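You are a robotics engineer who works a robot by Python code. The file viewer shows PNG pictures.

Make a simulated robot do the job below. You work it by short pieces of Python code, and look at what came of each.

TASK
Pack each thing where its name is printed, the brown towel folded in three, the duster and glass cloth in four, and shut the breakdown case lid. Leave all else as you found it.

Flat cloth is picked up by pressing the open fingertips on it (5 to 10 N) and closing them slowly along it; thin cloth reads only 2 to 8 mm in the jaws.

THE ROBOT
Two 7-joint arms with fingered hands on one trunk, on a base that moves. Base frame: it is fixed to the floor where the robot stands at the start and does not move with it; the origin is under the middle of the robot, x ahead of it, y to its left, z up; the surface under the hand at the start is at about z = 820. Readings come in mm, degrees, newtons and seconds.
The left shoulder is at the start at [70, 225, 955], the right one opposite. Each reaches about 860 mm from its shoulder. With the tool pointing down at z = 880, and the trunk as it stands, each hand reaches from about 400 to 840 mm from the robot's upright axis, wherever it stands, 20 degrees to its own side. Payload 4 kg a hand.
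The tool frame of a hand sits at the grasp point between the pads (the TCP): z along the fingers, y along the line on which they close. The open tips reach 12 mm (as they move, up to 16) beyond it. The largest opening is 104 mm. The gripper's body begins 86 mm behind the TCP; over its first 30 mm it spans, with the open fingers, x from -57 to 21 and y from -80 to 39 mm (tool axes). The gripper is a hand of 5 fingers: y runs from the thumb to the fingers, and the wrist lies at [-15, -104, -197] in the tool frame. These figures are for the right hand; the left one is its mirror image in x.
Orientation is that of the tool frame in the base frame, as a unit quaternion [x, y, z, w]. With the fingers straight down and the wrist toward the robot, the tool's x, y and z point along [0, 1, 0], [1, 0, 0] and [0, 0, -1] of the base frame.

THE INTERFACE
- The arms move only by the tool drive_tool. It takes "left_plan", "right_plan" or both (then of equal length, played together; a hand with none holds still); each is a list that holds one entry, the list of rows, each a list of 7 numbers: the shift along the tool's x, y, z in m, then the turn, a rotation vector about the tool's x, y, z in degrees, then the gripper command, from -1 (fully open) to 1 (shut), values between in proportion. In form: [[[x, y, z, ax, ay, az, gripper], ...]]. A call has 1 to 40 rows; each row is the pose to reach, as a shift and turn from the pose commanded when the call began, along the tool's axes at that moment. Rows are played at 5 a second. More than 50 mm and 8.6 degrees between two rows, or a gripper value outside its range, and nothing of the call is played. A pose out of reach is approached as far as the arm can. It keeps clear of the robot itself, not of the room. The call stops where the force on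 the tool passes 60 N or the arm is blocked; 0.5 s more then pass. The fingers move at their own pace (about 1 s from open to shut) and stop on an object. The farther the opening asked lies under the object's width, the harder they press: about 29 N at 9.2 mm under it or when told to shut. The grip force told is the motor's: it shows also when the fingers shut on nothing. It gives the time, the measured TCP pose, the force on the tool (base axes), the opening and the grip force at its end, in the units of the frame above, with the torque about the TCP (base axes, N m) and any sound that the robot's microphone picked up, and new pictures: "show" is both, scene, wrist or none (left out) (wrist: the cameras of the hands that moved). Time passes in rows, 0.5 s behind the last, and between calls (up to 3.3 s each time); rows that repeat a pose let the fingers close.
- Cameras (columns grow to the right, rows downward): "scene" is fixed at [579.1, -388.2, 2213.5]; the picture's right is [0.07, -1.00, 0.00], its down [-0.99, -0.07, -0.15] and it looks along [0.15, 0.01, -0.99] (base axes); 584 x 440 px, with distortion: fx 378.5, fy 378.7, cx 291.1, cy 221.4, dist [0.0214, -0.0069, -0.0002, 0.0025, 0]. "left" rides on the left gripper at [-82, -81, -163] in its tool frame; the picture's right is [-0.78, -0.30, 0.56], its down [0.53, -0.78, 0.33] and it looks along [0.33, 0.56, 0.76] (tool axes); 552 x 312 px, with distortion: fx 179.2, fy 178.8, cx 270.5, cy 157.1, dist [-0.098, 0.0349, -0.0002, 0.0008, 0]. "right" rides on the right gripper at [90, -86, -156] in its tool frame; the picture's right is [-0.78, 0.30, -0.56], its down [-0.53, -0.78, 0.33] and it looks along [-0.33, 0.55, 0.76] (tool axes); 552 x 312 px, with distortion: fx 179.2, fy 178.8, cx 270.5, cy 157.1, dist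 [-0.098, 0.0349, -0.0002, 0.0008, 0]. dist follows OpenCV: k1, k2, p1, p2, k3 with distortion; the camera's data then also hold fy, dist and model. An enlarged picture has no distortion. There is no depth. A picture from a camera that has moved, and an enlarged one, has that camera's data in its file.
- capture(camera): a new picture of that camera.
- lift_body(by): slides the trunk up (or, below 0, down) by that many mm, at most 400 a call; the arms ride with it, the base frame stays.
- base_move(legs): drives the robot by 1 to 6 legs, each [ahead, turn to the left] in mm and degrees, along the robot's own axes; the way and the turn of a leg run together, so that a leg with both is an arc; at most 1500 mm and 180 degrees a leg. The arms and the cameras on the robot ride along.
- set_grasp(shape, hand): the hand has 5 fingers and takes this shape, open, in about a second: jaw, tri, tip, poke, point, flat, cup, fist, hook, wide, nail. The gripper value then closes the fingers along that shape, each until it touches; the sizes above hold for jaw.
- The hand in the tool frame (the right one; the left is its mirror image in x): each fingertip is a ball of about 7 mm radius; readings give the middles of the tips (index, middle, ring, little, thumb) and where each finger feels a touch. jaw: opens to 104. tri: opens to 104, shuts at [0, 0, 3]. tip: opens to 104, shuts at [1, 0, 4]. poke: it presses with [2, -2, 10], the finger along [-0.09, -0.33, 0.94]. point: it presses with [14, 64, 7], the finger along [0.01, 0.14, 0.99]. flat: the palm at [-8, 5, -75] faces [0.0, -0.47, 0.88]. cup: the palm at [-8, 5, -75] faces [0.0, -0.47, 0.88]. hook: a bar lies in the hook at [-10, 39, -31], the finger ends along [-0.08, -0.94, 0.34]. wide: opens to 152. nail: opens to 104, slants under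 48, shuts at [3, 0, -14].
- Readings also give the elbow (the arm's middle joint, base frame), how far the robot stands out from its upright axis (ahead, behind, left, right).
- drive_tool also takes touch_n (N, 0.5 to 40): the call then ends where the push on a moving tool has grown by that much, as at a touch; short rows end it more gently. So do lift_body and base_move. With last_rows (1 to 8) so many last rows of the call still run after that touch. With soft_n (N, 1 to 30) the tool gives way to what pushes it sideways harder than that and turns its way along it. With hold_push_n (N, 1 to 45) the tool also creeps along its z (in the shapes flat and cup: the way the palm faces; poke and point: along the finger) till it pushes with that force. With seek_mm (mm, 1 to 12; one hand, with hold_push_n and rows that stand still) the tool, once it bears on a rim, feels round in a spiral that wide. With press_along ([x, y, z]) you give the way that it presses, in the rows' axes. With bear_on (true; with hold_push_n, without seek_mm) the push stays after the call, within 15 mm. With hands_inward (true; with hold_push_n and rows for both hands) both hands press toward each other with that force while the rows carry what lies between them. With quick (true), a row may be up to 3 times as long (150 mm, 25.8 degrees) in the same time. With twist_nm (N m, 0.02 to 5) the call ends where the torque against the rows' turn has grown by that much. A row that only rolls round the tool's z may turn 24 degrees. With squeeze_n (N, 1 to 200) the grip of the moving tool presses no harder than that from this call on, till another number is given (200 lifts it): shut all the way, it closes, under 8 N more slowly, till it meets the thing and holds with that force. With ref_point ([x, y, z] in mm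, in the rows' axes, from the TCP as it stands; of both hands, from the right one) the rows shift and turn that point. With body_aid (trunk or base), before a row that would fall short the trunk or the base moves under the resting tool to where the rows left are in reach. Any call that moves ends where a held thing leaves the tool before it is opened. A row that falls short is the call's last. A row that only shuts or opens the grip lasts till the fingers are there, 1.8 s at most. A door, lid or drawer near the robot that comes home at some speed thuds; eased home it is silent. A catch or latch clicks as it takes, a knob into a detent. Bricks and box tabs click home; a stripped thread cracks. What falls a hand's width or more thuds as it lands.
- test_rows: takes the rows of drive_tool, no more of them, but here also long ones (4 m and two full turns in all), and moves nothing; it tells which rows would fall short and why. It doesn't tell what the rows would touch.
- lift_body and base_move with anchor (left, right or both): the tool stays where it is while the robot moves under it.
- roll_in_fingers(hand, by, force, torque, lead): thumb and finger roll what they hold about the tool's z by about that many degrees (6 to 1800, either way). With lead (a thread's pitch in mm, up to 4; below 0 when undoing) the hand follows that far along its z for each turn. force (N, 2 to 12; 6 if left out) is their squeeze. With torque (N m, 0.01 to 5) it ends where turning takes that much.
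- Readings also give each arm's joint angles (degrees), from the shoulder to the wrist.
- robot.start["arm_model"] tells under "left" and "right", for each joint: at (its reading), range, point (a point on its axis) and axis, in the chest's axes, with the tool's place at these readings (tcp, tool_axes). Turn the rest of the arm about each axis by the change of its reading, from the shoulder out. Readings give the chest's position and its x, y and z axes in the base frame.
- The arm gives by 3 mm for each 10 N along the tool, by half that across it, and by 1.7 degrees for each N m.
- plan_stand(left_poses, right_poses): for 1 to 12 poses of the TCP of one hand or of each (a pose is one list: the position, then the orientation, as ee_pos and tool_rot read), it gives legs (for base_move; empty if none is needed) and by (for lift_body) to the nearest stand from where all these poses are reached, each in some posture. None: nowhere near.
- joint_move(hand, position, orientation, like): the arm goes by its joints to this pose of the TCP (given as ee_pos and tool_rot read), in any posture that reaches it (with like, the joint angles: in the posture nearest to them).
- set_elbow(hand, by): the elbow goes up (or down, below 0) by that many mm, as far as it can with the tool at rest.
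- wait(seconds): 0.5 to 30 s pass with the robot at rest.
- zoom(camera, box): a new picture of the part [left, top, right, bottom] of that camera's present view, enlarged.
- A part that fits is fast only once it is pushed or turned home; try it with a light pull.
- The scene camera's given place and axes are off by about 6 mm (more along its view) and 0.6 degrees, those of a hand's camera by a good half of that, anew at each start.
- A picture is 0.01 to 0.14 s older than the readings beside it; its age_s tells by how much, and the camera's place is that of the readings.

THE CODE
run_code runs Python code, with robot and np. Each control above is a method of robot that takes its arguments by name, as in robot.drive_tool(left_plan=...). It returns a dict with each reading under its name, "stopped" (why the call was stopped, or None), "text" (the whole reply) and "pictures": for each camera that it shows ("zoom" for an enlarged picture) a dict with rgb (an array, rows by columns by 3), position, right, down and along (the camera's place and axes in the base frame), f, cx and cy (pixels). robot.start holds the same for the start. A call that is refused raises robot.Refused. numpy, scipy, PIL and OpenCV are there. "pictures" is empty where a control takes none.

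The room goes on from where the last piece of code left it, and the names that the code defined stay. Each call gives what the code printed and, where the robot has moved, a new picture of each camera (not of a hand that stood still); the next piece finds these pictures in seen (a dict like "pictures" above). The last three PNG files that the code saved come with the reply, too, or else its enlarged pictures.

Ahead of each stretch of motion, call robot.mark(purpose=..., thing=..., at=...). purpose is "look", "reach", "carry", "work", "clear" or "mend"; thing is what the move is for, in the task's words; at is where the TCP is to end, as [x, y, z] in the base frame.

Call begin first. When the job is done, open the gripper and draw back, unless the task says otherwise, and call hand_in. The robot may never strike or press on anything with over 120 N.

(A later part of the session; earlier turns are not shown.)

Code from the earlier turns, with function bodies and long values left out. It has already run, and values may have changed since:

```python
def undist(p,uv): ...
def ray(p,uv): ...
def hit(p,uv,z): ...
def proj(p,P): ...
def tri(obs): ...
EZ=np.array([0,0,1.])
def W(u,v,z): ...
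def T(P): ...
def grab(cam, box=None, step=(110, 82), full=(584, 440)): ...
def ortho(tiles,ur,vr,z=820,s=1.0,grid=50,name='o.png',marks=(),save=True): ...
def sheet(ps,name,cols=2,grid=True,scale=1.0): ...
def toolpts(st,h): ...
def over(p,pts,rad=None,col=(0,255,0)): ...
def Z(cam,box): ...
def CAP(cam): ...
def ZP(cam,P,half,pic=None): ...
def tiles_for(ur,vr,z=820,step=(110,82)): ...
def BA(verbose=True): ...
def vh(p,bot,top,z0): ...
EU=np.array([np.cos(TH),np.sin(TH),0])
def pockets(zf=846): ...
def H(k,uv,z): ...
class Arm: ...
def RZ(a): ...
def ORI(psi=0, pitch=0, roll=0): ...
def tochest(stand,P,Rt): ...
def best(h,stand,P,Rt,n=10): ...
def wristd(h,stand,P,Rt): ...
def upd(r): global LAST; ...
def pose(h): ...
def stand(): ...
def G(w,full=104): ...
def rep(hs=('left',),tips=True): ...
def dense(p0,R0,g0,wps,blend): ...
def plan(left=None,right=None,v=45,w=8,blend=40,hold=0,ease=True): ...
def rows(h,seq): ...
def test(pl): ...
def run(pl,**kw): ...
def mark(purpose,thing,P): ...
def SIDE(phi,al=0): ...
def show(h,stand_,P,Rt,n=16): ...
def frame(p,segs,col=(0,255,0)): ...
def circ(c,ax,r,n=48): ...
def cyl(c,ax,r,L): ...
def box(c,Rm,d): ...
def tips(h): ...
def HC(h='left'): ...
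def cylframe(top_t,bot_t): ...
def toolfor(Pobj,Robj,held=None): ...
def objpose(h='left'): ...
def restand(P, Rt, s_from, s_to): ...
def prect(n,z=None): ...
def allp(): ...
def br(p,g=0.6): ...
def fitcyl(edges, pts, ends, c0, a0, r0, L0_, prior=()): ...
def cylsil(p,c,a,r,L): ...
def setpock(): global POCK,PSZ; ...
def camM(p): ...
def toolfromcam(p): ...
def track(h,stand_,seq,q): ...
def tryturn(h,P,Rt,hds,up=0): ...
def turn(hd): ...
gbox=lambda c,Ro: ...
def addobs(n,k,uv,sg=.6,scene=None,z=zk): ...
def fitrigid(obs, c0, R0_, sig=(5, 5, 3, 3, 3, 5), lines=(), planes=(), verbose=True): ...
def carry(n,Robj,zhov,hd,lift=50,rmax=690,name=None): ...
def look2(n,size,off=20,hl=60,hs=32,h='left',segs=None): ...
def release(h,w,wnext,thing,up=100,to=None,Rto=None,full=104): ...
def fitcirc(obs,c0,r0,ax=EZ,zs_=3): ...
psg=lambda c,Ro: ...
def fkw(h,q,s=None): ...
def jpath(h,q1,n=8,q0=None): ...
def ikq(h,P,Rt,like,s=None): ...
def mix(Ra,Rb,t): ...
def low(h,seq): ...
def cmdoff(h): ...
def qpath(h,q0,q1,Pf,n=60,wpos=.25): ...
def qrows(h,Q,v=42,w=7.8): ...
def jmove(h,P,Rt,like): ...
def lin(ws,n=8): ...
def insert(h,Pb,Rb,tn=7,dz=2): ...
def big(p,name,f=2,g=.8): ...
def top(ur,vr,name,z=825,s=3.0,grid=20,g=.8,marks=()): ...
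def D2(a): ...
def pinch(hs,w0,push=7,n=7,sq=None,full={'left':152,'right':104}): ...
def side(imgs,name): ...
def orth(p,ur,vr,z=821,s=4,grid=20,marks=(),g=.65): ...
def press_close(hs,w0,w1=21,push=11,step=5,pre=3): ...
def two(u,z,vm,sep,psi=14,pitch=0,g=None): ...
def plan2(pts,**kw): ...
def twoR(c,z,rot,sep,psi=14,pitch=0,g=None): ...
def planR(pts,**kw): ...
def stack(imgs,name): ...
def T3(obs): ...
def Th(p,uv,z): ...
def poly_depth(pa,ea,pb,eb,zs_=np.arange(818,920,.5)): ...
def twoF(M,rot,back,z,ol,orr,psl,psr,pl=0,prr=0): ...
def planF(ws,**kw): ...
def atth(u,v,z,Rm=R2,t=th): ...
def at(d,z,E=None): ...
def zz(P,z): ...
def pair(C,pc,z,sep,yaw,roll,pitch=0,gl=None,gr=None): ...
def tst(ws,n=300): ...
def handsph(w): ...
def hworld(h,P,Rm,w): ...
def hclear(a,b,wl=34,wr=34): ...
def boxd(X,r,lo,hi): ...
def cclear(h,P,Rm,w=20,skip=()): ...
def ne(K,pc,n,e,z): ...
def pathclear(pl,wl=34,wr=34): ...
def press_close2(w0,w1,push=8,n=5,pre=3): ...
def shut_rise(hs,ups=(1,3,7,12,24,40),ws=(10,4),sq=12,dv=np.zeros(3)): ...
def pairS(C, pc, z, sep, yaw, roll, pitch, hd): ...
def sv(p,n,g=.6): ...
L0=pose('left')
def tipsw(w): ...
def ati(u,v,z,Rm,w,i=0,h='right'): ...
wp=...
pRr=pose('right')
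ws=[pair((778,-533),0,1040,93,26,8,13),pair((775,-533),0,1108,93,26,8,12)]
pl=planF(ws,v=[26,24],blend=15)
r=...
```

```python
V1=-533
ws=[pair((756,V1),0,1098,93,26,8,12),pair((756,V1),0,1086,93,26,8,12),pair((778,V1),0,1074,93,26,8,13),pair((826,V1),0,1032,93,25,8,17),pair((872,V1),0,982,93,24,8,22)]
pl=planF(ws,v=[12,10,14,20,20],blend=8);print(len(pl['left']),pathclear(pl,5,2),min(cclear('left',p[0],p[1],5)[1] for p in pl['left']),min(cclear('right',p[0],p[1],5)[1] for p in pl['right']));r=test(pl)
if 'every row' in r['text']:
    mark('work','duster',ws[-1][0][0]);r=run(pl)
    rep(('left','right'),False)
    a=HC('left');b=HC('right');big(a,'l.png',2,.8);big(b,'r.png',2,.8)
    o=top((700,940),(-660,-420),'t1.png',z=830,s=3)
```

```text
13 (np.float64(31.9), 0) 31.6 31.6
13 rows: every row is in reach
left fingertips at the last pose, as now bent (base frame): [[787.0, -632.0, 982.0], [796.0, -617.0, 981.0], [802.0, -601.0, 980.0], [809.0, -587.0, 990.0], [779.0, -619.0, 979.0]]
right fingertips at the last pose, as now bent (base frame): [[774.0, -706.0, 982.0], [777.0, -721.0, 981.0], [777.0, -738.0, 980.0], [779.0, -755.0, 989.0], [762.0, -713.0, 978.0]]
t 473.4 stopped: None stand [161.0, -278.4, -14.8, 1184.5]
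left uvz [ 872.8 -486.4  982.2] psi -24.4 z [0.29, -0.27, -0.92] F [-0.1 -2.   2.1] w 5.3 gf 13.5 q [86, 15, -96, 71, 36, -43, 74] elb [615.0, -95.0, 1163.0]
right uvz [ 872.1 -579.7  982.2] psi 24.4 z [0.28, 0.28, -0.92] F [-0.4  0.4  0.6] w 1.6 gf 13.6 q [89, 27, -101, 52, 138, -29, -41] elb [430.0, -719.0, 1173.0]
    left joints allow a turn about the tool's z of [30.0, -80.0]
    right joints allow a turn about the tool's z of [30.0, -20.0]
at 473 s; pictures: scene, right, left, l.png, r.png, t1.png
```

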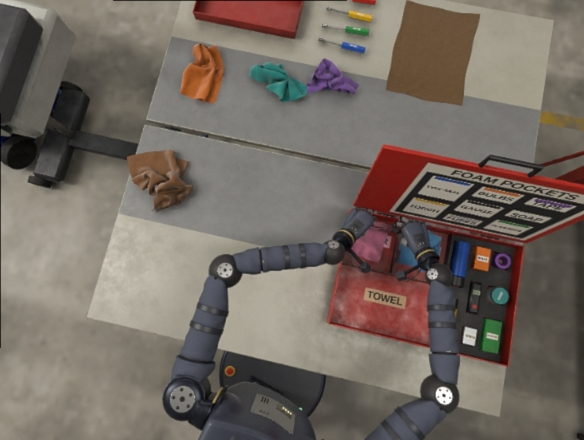

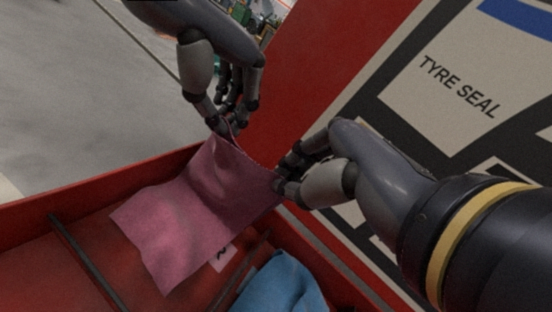

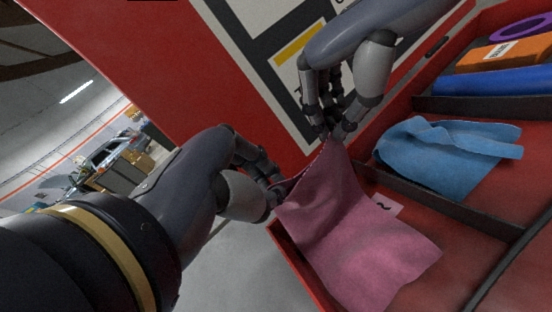

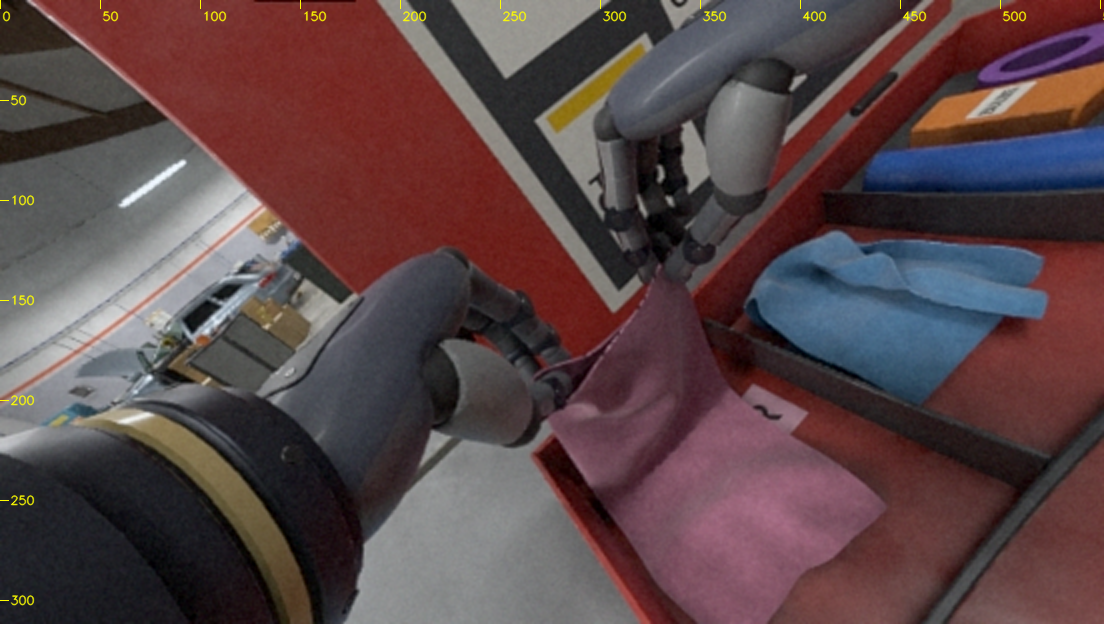

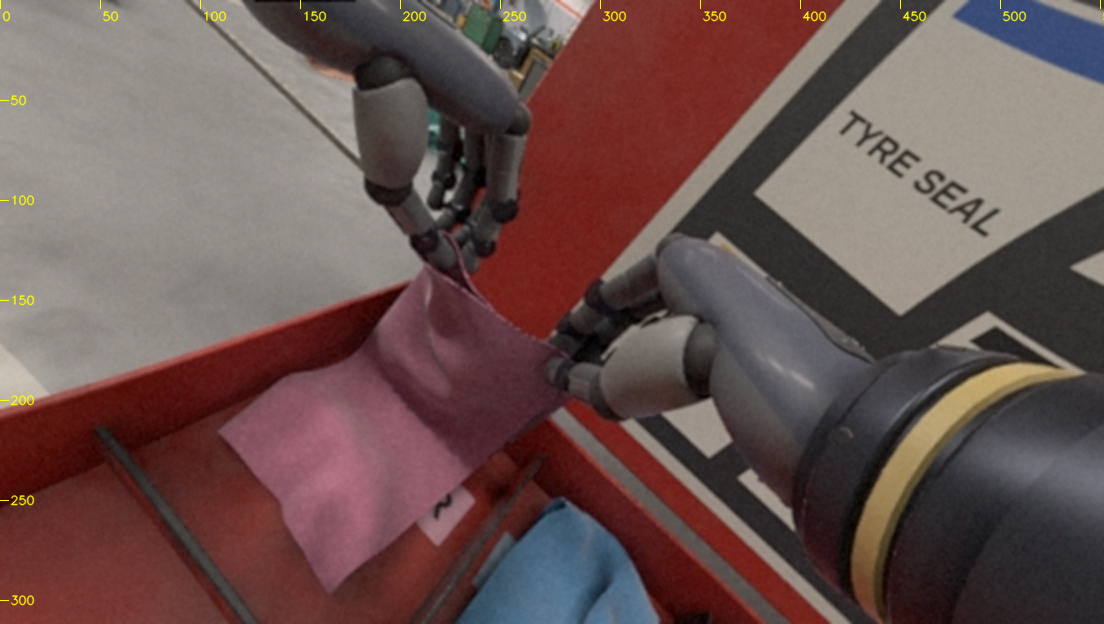

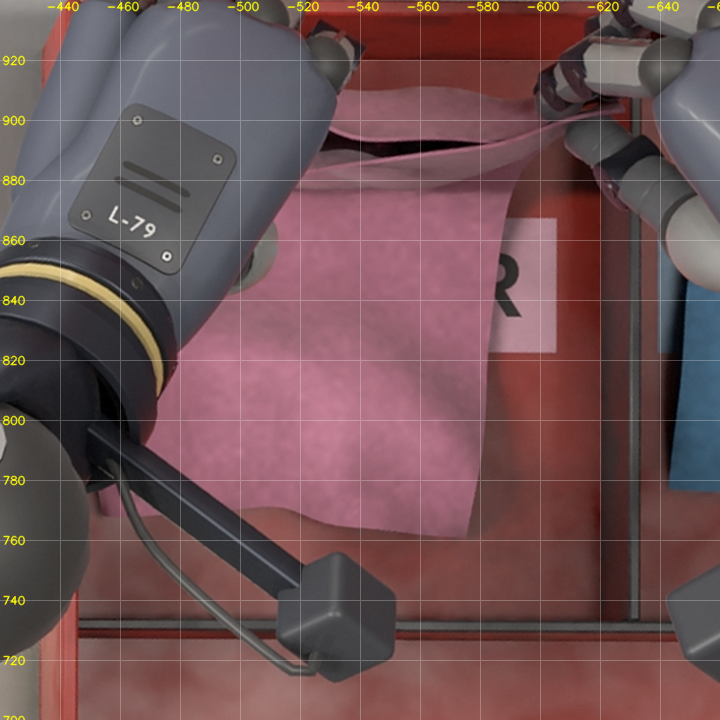

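```python
z2=Z('left',[340,190,460,310]);sv(z2,'l.png',.6)
z3=Z('right',[95,170,255,310]);sv(z3,'r.png',.55)
print(T3([(a,(443,255)),(b,(165.5,296))]))
poly_depth(a,[(385,213),(405,221),(425,237),(443,255)],b,[(232,240),(210,260),(190,276),(165.5,296)],np.arange(820,880,.5))
poly_depth(a,[(420,278),(402,287),(392,305)],b,[(165.5,296),(152,278),(141,258),(139,247),(125,232),(110,216)],np.arange(820,880,.5))
```

```text
(array([ 762.5, -574. ,  827. ]), array([0.8, 0.8]))
(385, 213) [ 840.1 -584.3  820. ] 0.4
(405, 221) [ 806.2 -581.1  842.5] 0.1
(425, 237) [ 780.8 -577.2  839.5] 0.0
(443, 255) [ 761.5 -573.5  828. ] 1.9
(420, 278) [ 759.3 -528.5  865. ] 1.1
(402, 287) [ 771.4 -514.2  825.5] 0.0
(392, 305) [ 761.4 -489.7  873. ] 0.0
at 473 s; pictures: l.png, r.png
```

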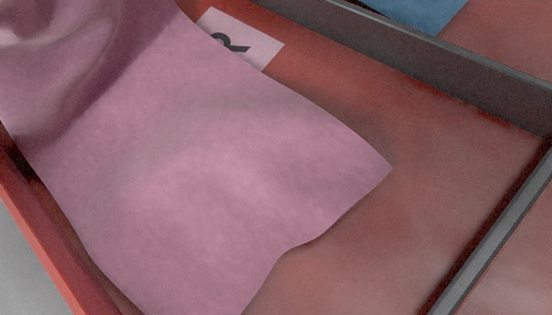

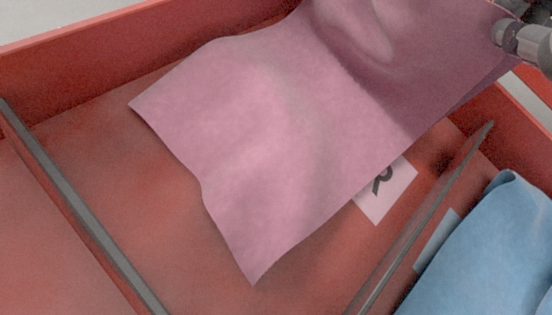

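```python
V1=-536
P_=lambda u,z,p=12,y=26: pair((u,V1),0,z,93,y,8,p)
ws=[P_(815,1065,16),P_(760,1138),P_(690,1140),P_(672,1094),P_(778,1092),P_(764,1122),P_(774,1117),P_(773,1088),P_(822,1036,17,25),P_(868,985,22,24)]
pl=planF(ws,v=[30,30,26,18,22,14,10,14,20,20],blend=10);print(len(pl['left']),pathclear(pl,5,2),min(cclear('left',p[0],p[1],5)[1] for p in pl['left']),min(cclear('right',p[0],p[1],5)[1] for p in pl['right']));r=test(pl)
if 'every row' in r['text']:
    mark('mend','duster',ws[-1][0][0]);r=run(pl)
    rep(('left','right'),False)
    a=HC('left');b=HC('right');big(a,'l.png',2,.8);big(b,'r.png',2,.8)
    o=top((700,940),(-660,-420),'t1.png',z=830,s=3)
```

```text
30 (np.float64(32.3), 7) 36.1 36.1
30 rows: every row is in reach
left fingertips at the last pose, as now bent (base frame): [[782.0, -634.0, 985.0], [791.0, -619.0, 984.0], [796.0, -604.0, 983.0], [804.0, -589.0, 992.0], [773.0, -622.0, 982.0]]
right fingertips at the last pose, as now bent (base frame): [[769.0, -706.0, 985.0], [773.0, -724.0, 982.0], [772.0, -740.0, 982.0], [774.0, -757.0, 992.0], [757.0, -715.0, 981.0]]
t 479.9 stopped: None stand [160.9, -278.6, -14.8, 1182.3]
left uvz [ 867.5 -489.5  984.8] psi -23.8 z [0.28, -0.28, -0.92] F [-0.5 -3.7  2.6] w 5.3 gf 14.1 q [88, 15, -97, 72, 37, -44, 76] elb [616.0, -96.0, 1167.0]
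right uvz [ 868.  -583.   984.4] psi 23.7 z [0.29, 0.27, -0.92] F [-0.6  1.7  1.1] w 1.6 gf 14.1 q [89, 28, -101, 54, 136, -28, -38] elb [425.0, -725.0, 1174.0]
    left joints allow a turn about the tool's z of [30.0, -80.0]
    right joints allow a turn about the tool's z of [30.0, -30.0]
at 480 s; pictures: scene, right, left, l.png, r.png, t1.png
```

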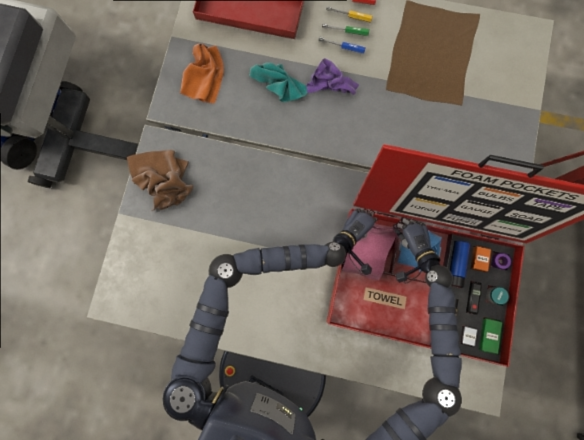

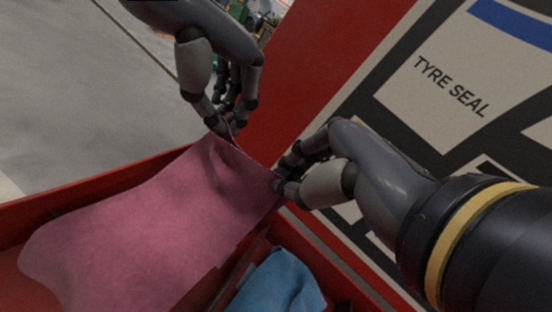

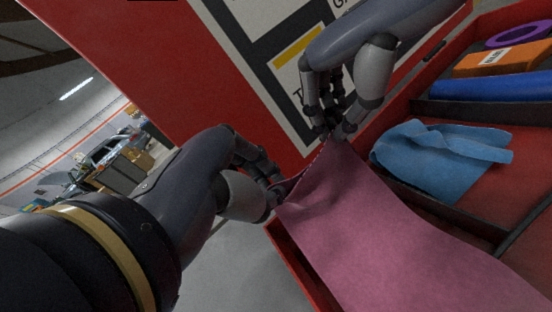

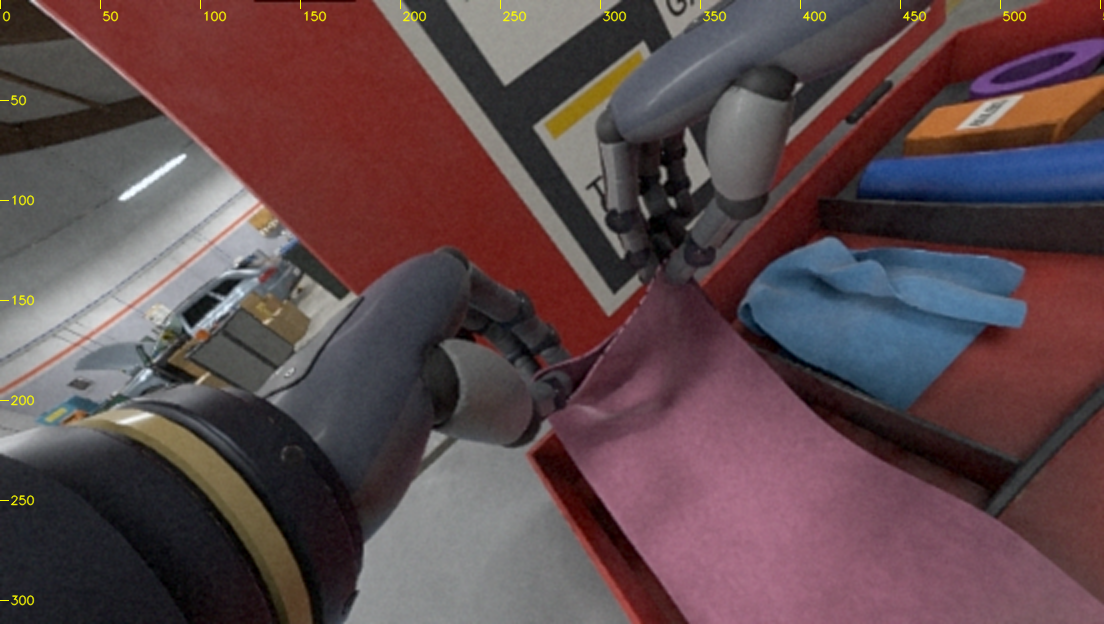

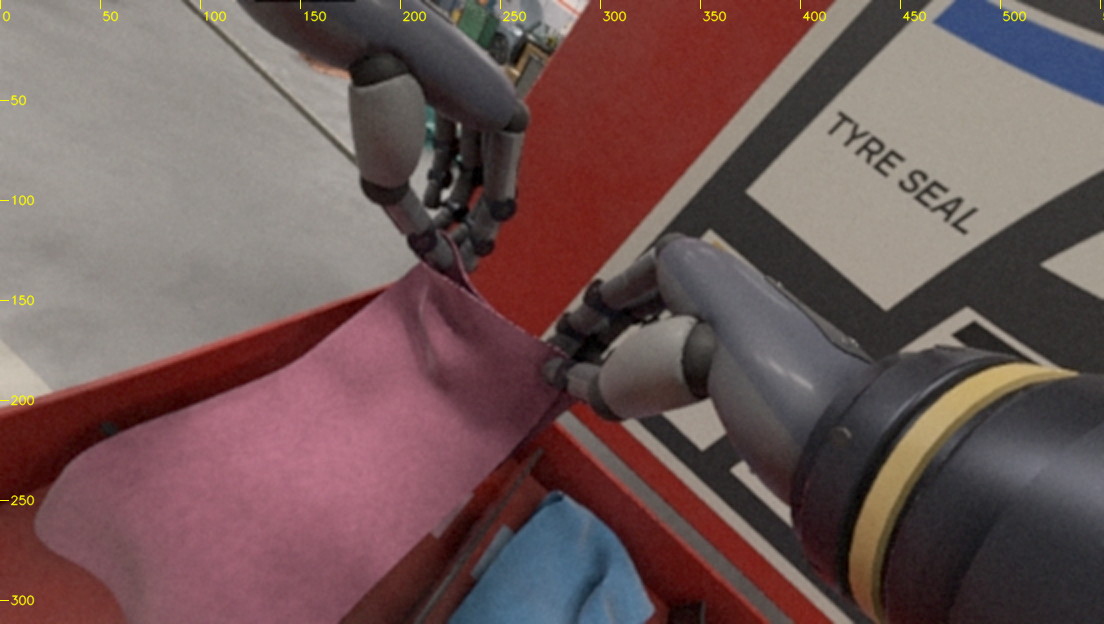

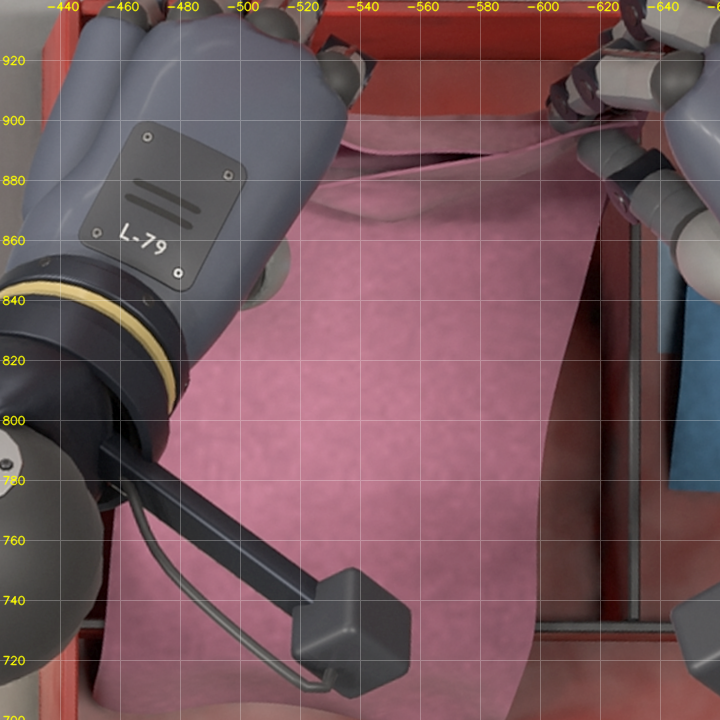

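```python
o=top((660,860),(-640,-420),'t1.png',z=860,s=4,grid=10)
z3=Z('right',[0,190,160,312]);sv(z3,'r.png',.55)
z2=Z('right',[170,190,300,312]);sv(z2,'l.png',.55)
```

```text
at 480 s; pictures: t1.png, r.png, l.png
```

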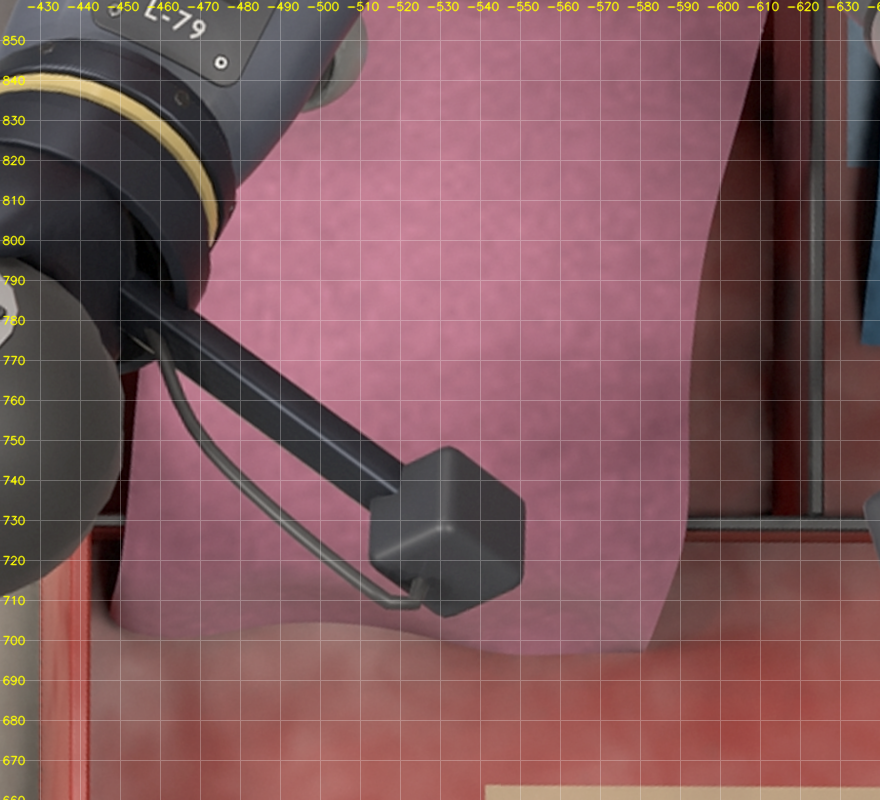

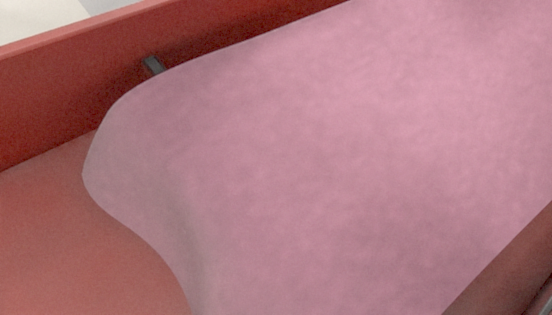

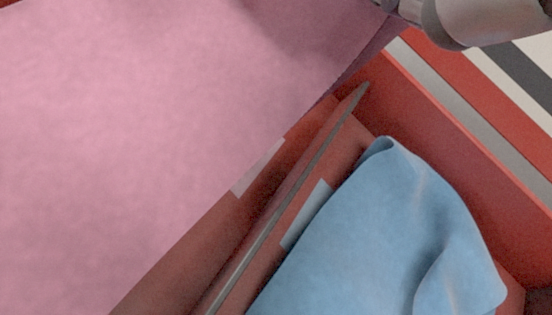

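```python
V1=-538
ws=[P_(815,1068,17,25),P_(778,1136),P_(772,1136),P_(758,1100)]
pl=planF(ws,v=[30,24,10,16],blend=6);print(len(pl['left']),pathclear(pl,5,2));r=test(pl)
if 'every row' in r['text']:
    mark('mend','duster',ws[-1][0][0]);r=run(pl)
    rep(('left','right'),False)
    z1=ZP('scene',W(770,-545,930),24);sv(z1,'s.png',.7)
    z2=Z('left',[280,170,400,275]);sv(z2,'l.png',.6)
    z3=Z('right',[155,160,275,260]);sv(z3,'r.png',.55)
```

```text
11 (np.float64(32.3), 7)
11 rows: every row is in reach
left fingertips at the last pose, as now bent (base frame): [[673.0, -618.0, 1099.0], [683.0, -604.0, 1097.0], [689.0, -588.0, 1097.0], [698.0, -575.0, 1107.0], [665.0, -606.0, 1098.0]]
right fingertips at the last pose, as now bent (base frame): [[659.0, -690.0, 1099.0], [664.0, -708.0, 1096.0], [664.0, -724.0, 1097.0], [669.0, -740.0, 1107.0], [648.0, -700.0, 1098.0]]
t 482.8 stopped: None stand [161.0, -278.6, -14.8, 1184.8]
left uvz [ 758.2 -491.2 1100.5] psi -26.1 z [0.12, -0.22, -0.97] F [ 0.4 -2.2  2.2] w 5.3 gf 14.2 q [102, 17, -92, 89, 60, -63, 72] elb [609.0, -83.0, 1252.0]
right uvz [ 757.7 -584.3 1100.8] psi 26.0 z [0.12, 0.22, -0.97] F [-0.6  2.4  0.2] w 1.6 gf 14.2 q [115, 41, -116, 81, 128, -38, -14] elb [350.0, -772.0, 1288.0]
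    left joints allow a turn about the tool's z of [110.0, -100.0]
    right joints allow a turn about the tool's z of [160.0, -70.0]
at 485 s; pictures: scene, right, left, s.png, l.png, r.png
```

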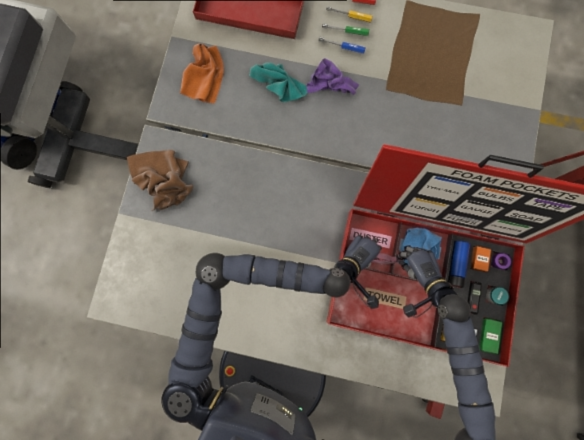

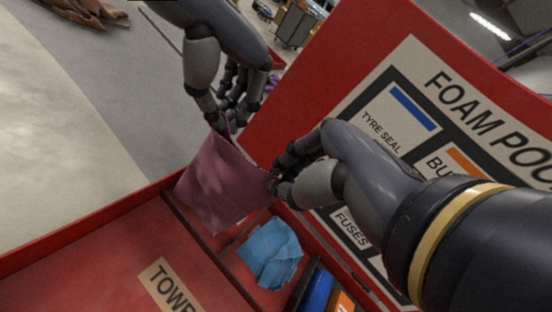

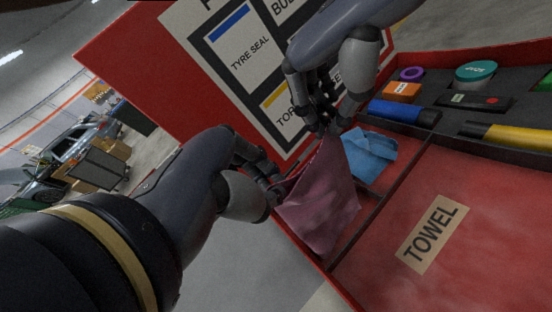

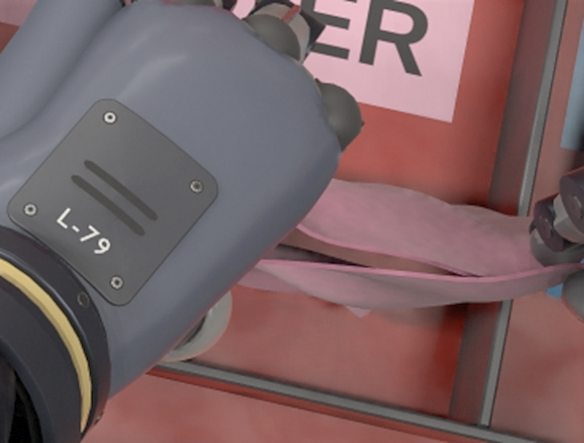

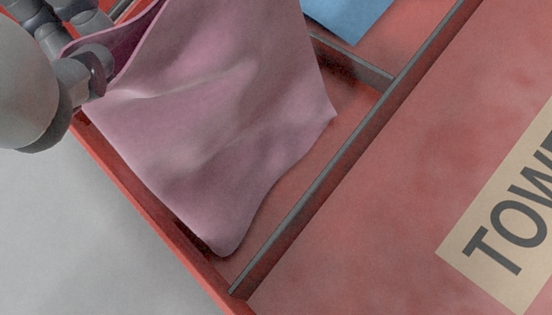

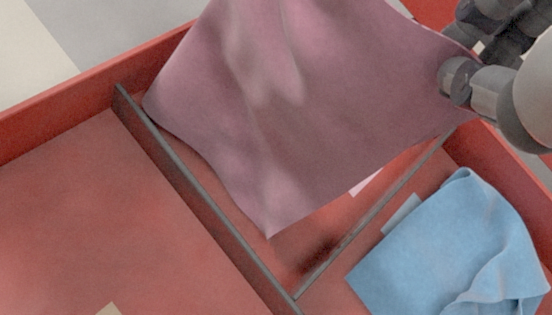

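```python
print('A right corner',T3([(z2,(337,115)),(z3,(267,239))]),T3([(z2,(337,115)),(z3,(267,239)),(z1,(362,318))]))
print('left corner',T3([(z2,(222,257)),(z3,(141,105))]))
o=top((700,860),(-640,-420),'t1.png',z=835,s=4,grid=10)
```

```text
A right corner (array([ 750.4, -584.1,  842.2]), array([1.2, 1.2])) (array([ 755.1, -586.7,  830.8]), array([0.3, 3.5, 3.5]))
left corner (array([ 752. , -448.1,  823.5]), array([5.7, 5.7]))
at 486 s; pictures: t1.png
```

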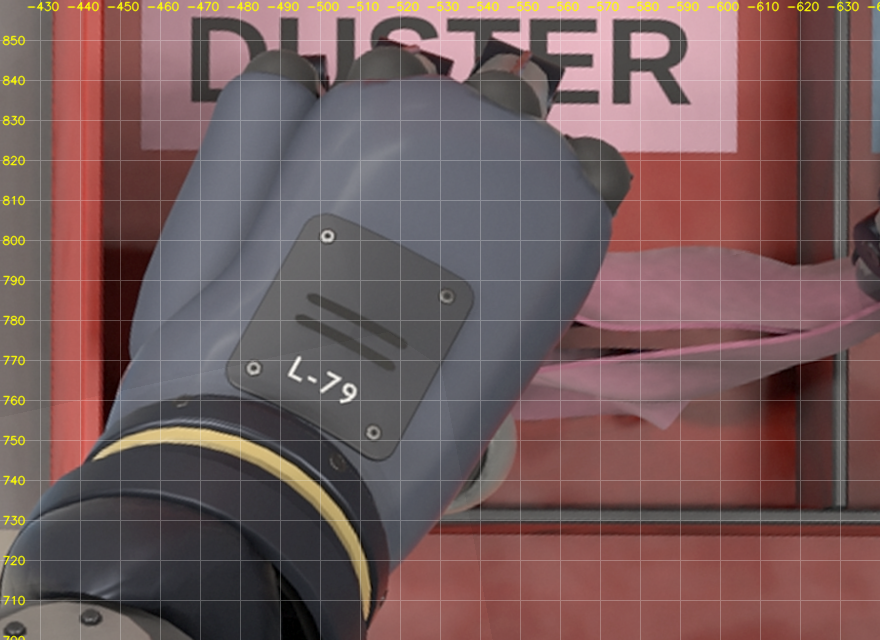

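```python
V1=-545
ws=[P_(745,1099),P_(748,1091),P_(795,1088,14),P_(838,1046,18,25),P_(878,992,22,24)]
pl=planF(ws,v=[10,8,14,20,20],blend=5);print(len(pl['left']),pathclear(pl,5,2),min(cclear('left',p[0],p[1],5)[1] for p in pl['left']));r=test(pl)
if 'every row' in r['text']:
    mark('work','duster',ws[-1][0][0]);r=run(pl)
    rep(('left','right'),False)
    z2=Z('left',[320,170,470,312]);sv(z2,'l.png',.6)
    z3=Z('right',[85,160,265,312]);sv(z3,'r.png',.55)
    o=top((700,940),(-660,-420),'t1.png',z=830,s=3)
```

```text
14 (np.float64(32.3), 1) 27.6
14 rows: every row is in reach
left fingertips at the last pose, as now bent (base frame): [[791.0, -644.0, 992.0], [800.0, -630.0, 990.0], [805.0, -614.0, 990.0], [813.0, -599.0, 999.0], [782.0, -632.0, 989.0]]
right fingertips at the last pose, as now bent (base frame): [[777.0, -716.0, 992.0], [782.0, -735.0, 989.0], [781.0, -751.0, 989.0], [784.0, -767.0, 999.0], [766.0, -726.0, 988.0]]
t 489.5 stopped: None stand [160.9, -278.7, -14.8, 1185.4]
left uvz [ 877.5 -498.6  991.9] psi -24.3 z [0.28, -0.27, -0.92] F [ 0.6 -2.3  2.4] w 5.3 gf 14.0 q [89, 13, -98, 67, 40, -42, 73] elb [615.0, -111.0, 1175.0]
right uvz [ 878.4 -591.9  991.2] psi 24.0 z [0.28, 0.28, -0.92] F [ 0.1  1.1 -0.5] w 1.6 gf 14.3 q [88, 26, -99, 47, 138, -33, -42] elb [434.0, -713.0, 1173.0]
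    left joints allow a turn about the tool's z of [20.0, -70.0]
    right joints allow a turn about the tool's z of [30.0, -20.0]
at 490 s; pictures: scene, right, left, l.png, r.png, t1.png
```

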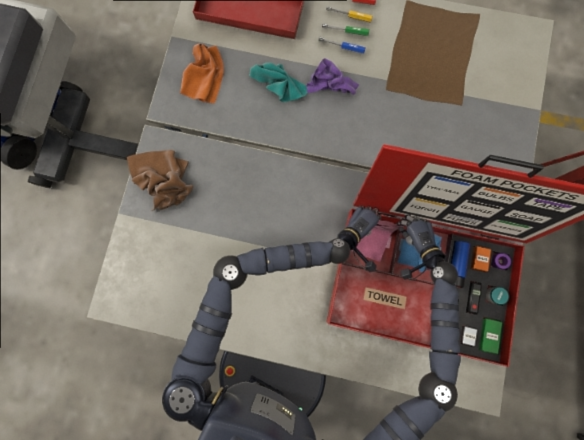

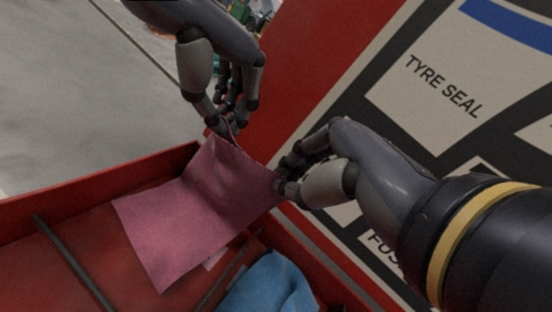

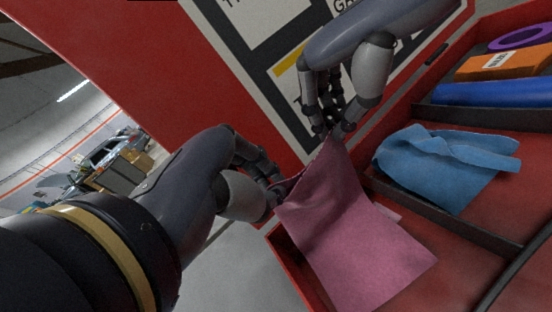

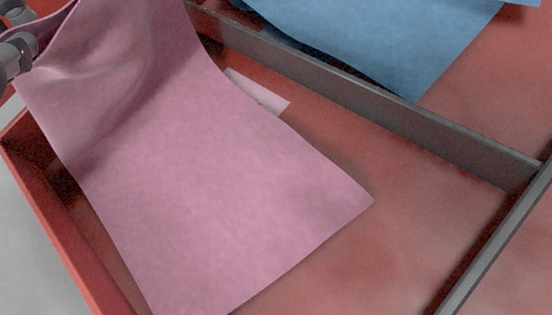

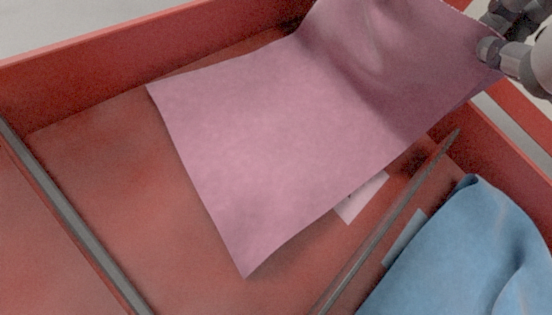

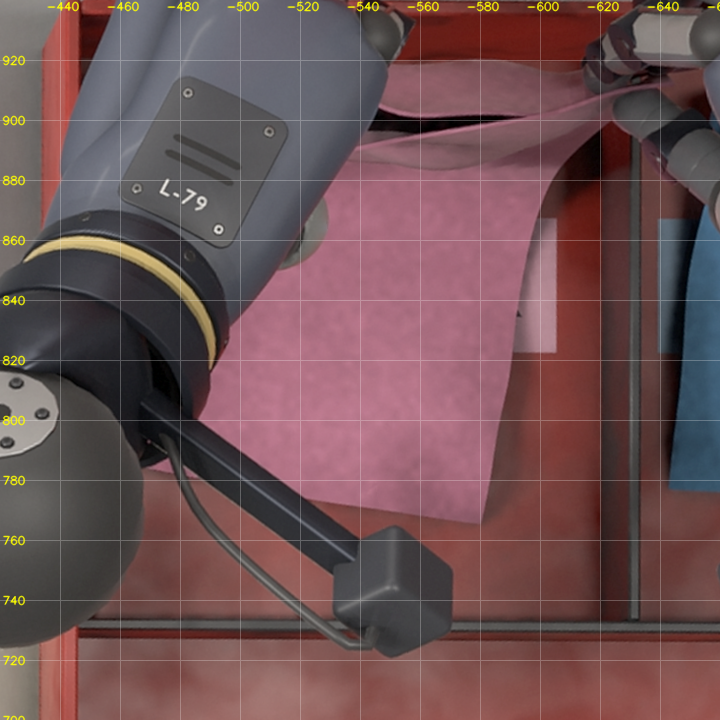

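```python
print('A right corner',T3([(z2,(375,201)),(z3,(244,279))]))
print('left corner',Th(z3,(146,85),830),'left edge',Th(z3,(290,38),830))
poly_depth(z2,[(240,91),(280,119),(310,144),(340,168),(360,187)],z3,[(410,143),(370,177),(333,209),(300,233),(275,252),(244,279)],np.arange(820,880,.5))
poly_depth(z2,[(340,229),(300,261),(260,291)],z3,[(244,279),(215,225),(190,175),(165,125),(146,85)],np.arange(820,850,.5))
z4=Z('left',[385,215,450,280]);sv(z4,'l.png',.6)
z5=Z('right',[140,250,215,305]);sv(z5,'r.png',.55)
```

```text
A right corner (array([ 766.3, -579.8,  829.4]), array([0.2, 0.2]))
left corner [ 789.5 -441.9  830. ] left edge [ 886.9 -457.7  830. ]
(240, 91) [ 850.  -593.6  829. ] 0.1
(280, 119) [ 819.6 -589.7  834. ] 0.1
(310, 144) [ 799.7 -585.5  836. ] 0.2
(340, 168) [ 782.8 -582.1  838.5] 0.2
(360, 187) [ 773.1 -580.8  833. ] 0.0
(340, 229) [ 767.  -551.6  849.5] 0.2
(300, 261) [ 770.9 -526.1  849. ] 1.4
(260, 291) [ 775.  -501.1  849.5] 1.4
at 490 s; pictures: l.png, r.png
```

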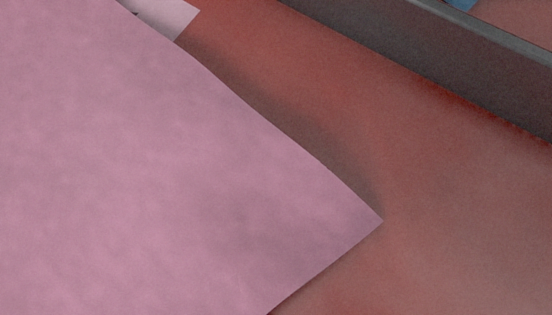

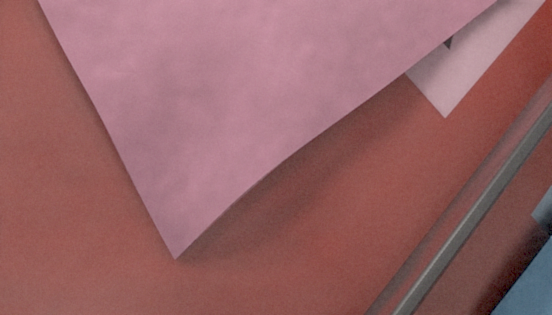

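```python
def P2(u,z,p=12,y=26,dz=6,v=-541,du=0):
    a_,b_=pair((u,v),0,z,93,y,8,p);return (a_[0]-EZ*dz/2-EU*du/2,a_[1],a_[2]),(b_[0]+EZ*dz/2+EU*du/2,b_[1],b_[2])
ws=[P2(820,1075,17,25),P2(775,1124),P2(742,1120)]
pl=planF(ws,v=[30,22,12],blend=8);r=test(pl)
ws2=[P2(760,1103),P2(790,1086,14),P2(832,1046,18,25),P2(876,992,22,24)]
if 'every row' in r['text']:
    mark('mend','duster',ws2[-1][0][0]);r=run(pl)
    z1=ZP('scene',W(770,-545,930),24);sv(z1,'s.png',.7)
    z2=Z('left',[280,170,400,275]);sv(z2,'l.png',.6)
    z3=Z('right',[155,160,275,260]);sv(z3,'r.png',.55)
```

```text
11 rows: every row is in reach
left fingertips at the last pose, as now bent (base frame): [[657.0, -618.0, 1115.0], [666.0, -604.0, 1113.0], [672.0, -588.0, 1113.0], [681.0, -574.0, 1123.0], [648.0, -605.0, 1114.0]]
right fingertips at the last pose, as now bent (base frame): [[643.0, -690.0, 1122.0], [648.0, -708.0, 1119.0], [647.0, -724.0, 1120.0], [652.0, -740.0, 1130.0], [631.0, -700.0, 1120.0]]
at 494 s; pictures: scene, right, left, s.png, l.png, r.png
```

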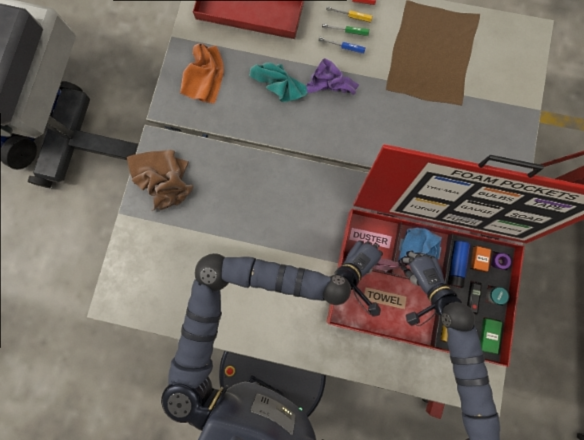

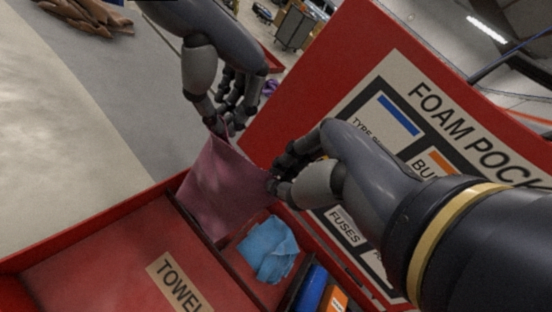

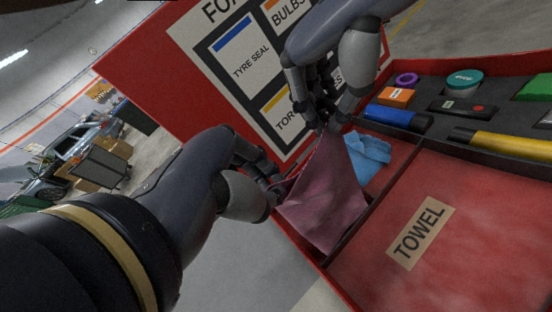

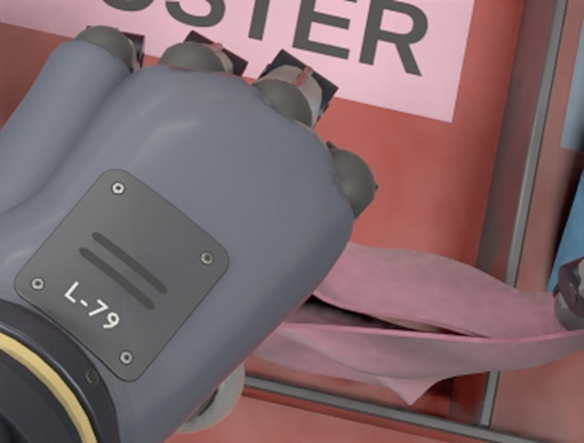

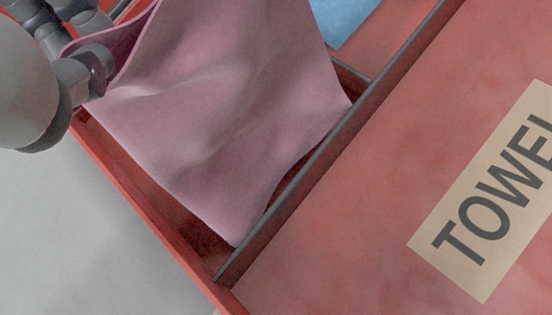

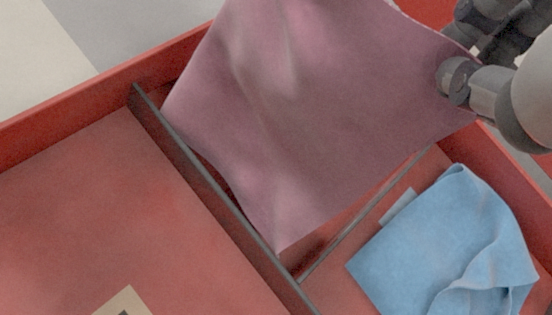

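```python
ws2=[P2(756,1105,v=-540),P2(790,1088,14,v=-539),P2(832,1047,18,25,v=-538),P2(876,992,22,24,v=-538)]
pl=planF(ws2,v=[10,14,20,20],blend=8);r=test(pl)
if 'every row' in r['text']:
    mark('work','duster',ws2[-1][0][0]);r=run(pl)
    rep(('left','right'),False)
    z2=Z('left',[320,170,470,312]);sv(z2,'l.png',.6)
    z3=Z('right',[85,160,265,312]);sv(z3,'r.png',.55)
    o=top((700,940),(-660,-420),'t1.png',z=830,s=3)
```

```text
13 rows: every row is in reach
left fingertips at the last pose, as now bent (base frame): [[790.0, -637.0, 989.0], [799.0, -622.0, 988.0], [805.0, -607.0, 987.0], [812.0, -592.0, 997.0], [781.0, -625.0, 986.0]]
right fingertips at the last pose, as now bent (base frame): [[777.0, -710.0, 996.0], [781.0, -728.0, 993.0], [780.0, -744.0, 993.0], [783.0, -761.0, 1003.0], [765.0, -719.0, 992.0]]
t 497.2 stopped: None stand [161.0, -278.5, -14.8, 1184.0]
left uvz [ 876.  -491.5  988.7] psi -24.3 z [0.28, -0.28, -0.92] F [ 0.4 -3.2  1.8] w 5.3 gf 13.9 q [88, 14, -97, 69, 39, -42, 74] elb [616.0, -102.0, 1172.0]
right uvz [ 876.4 -585.2  995.1] psi 23.7 z [0.28, 0.27, -0.92] F [-1.  2.  1.] w 1.6 gf 13.3 q [90, 26, -100, 50, 136, -31, -39] elb [432.0, -717.0, 1178.0]
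    left joints allow a turn about the tool's z of [20.0, -80.0]
    right joints allow a turn about the tool's z of [30.0, -20.0]
at 497 s; pictures: scene, right, left, l.png, r.png, t1.png
```

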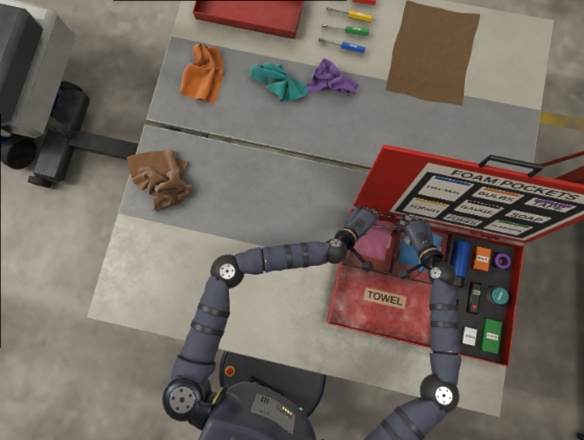

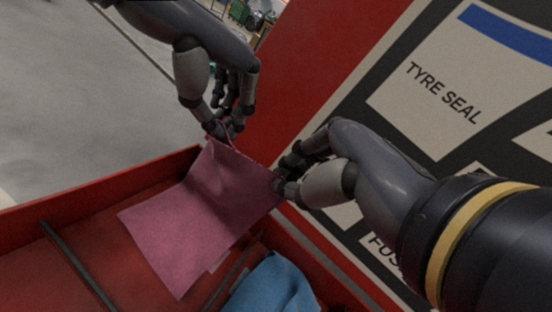

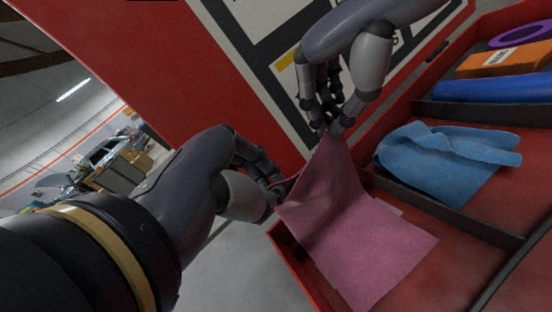

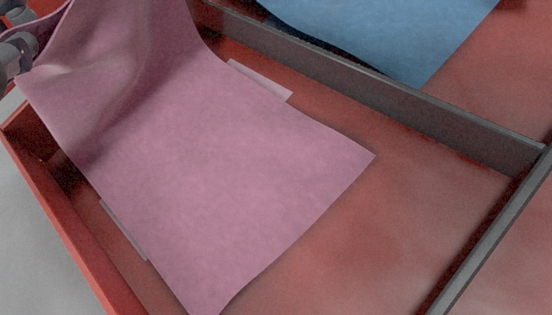

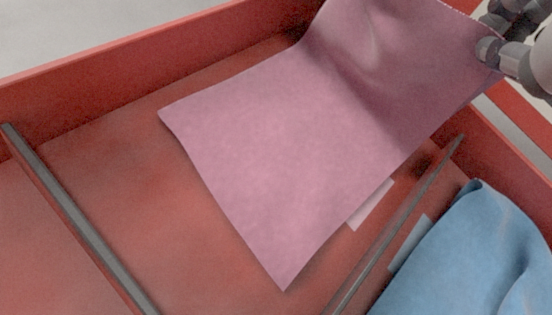

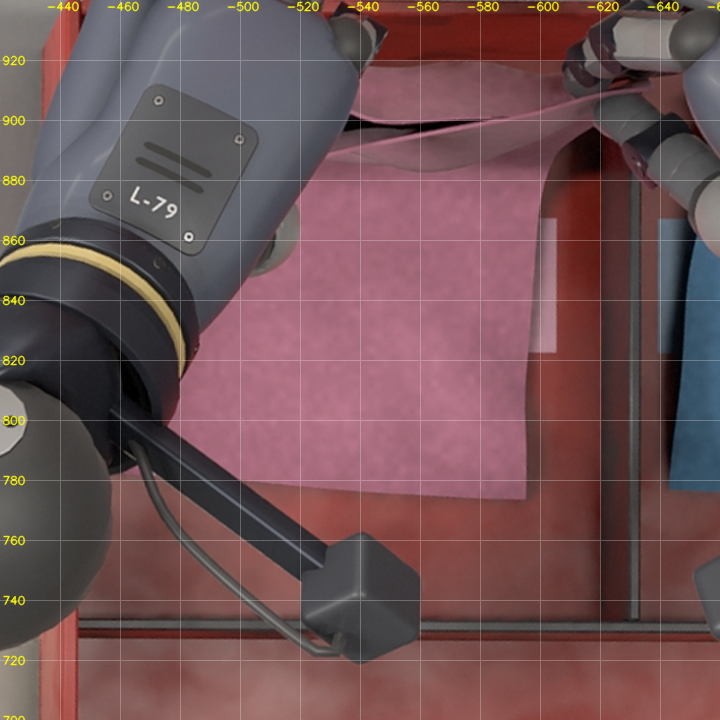

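```python
print('A right corner',T3([(z2,(375,156)),(z3,(285,291))]))
poly_depth(z2,[(260,89),(290,107),(320,122),(350,139)],z3,[(410,156),(370,200),(346,223),(315,255),(285,291)],np.arange(820,880,.5))
ws=[P2(884,968,22,24,dz=5,v=-537),P2(858,945,24,24,dz=4,v=-535,du=-3),P2(825,905,27,24,dz=2,v=-533,du=-8),P2(800,871,30,24,dz=0,v=-531,du=-10)]
pl=planF(ws,v=[16,18,18,14],blend=12);print(len(pl['left']),pathclear(pl,5,2),min(cclear('left',p[0],p[1],5)[::-1] for p in pl['left']),min(cclear('right',p[0],p[1],5)[::-1] for p in pl['right']));r=test(pl)
print(cclear('left',*ws[-1][0][:2],30),cclear('right',*ws[-1][1][:2],30))
```

```text
A right corner (array([ 775.3, -595.5,  827.2]), array([0.3, 0.3]))
(260, 89) [ 842.1 -598.6  820. ] 1.3
(290, 107) [ 820.9 -597.1  822.5] 0.2
(320, 122) [ 801.9 -595.5  830.5] 0.1
(350, 139) [ 786.4 -595.2  831.5] 0.1
11 (np.float64(42.4), 0) (0.6, 'leftwall') (8.0, 'divV')
11 rows: every row is in reach
left fingertips at the last pose, as now bent (base frame): [[722.0, -619.0, 872.0], [731.0, -605.0, 871.0], [736.0, -589.0, 869.0], [743.0, -574.0, 879.0], [713.0, -607.0, 867.0]]
right fingertips at the last pose, as now bent (base frame): [[698.0, -689.0, 872.0], [703.0, -707.0, 870.0], [702.0, -724.0, 869.0], [703.0, -741.0, 878.0], [687.0, -699.0, 866.0]]
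('leftwall', 2.2) ('divV', 14.8)
at 497 s; pictures: scene
```

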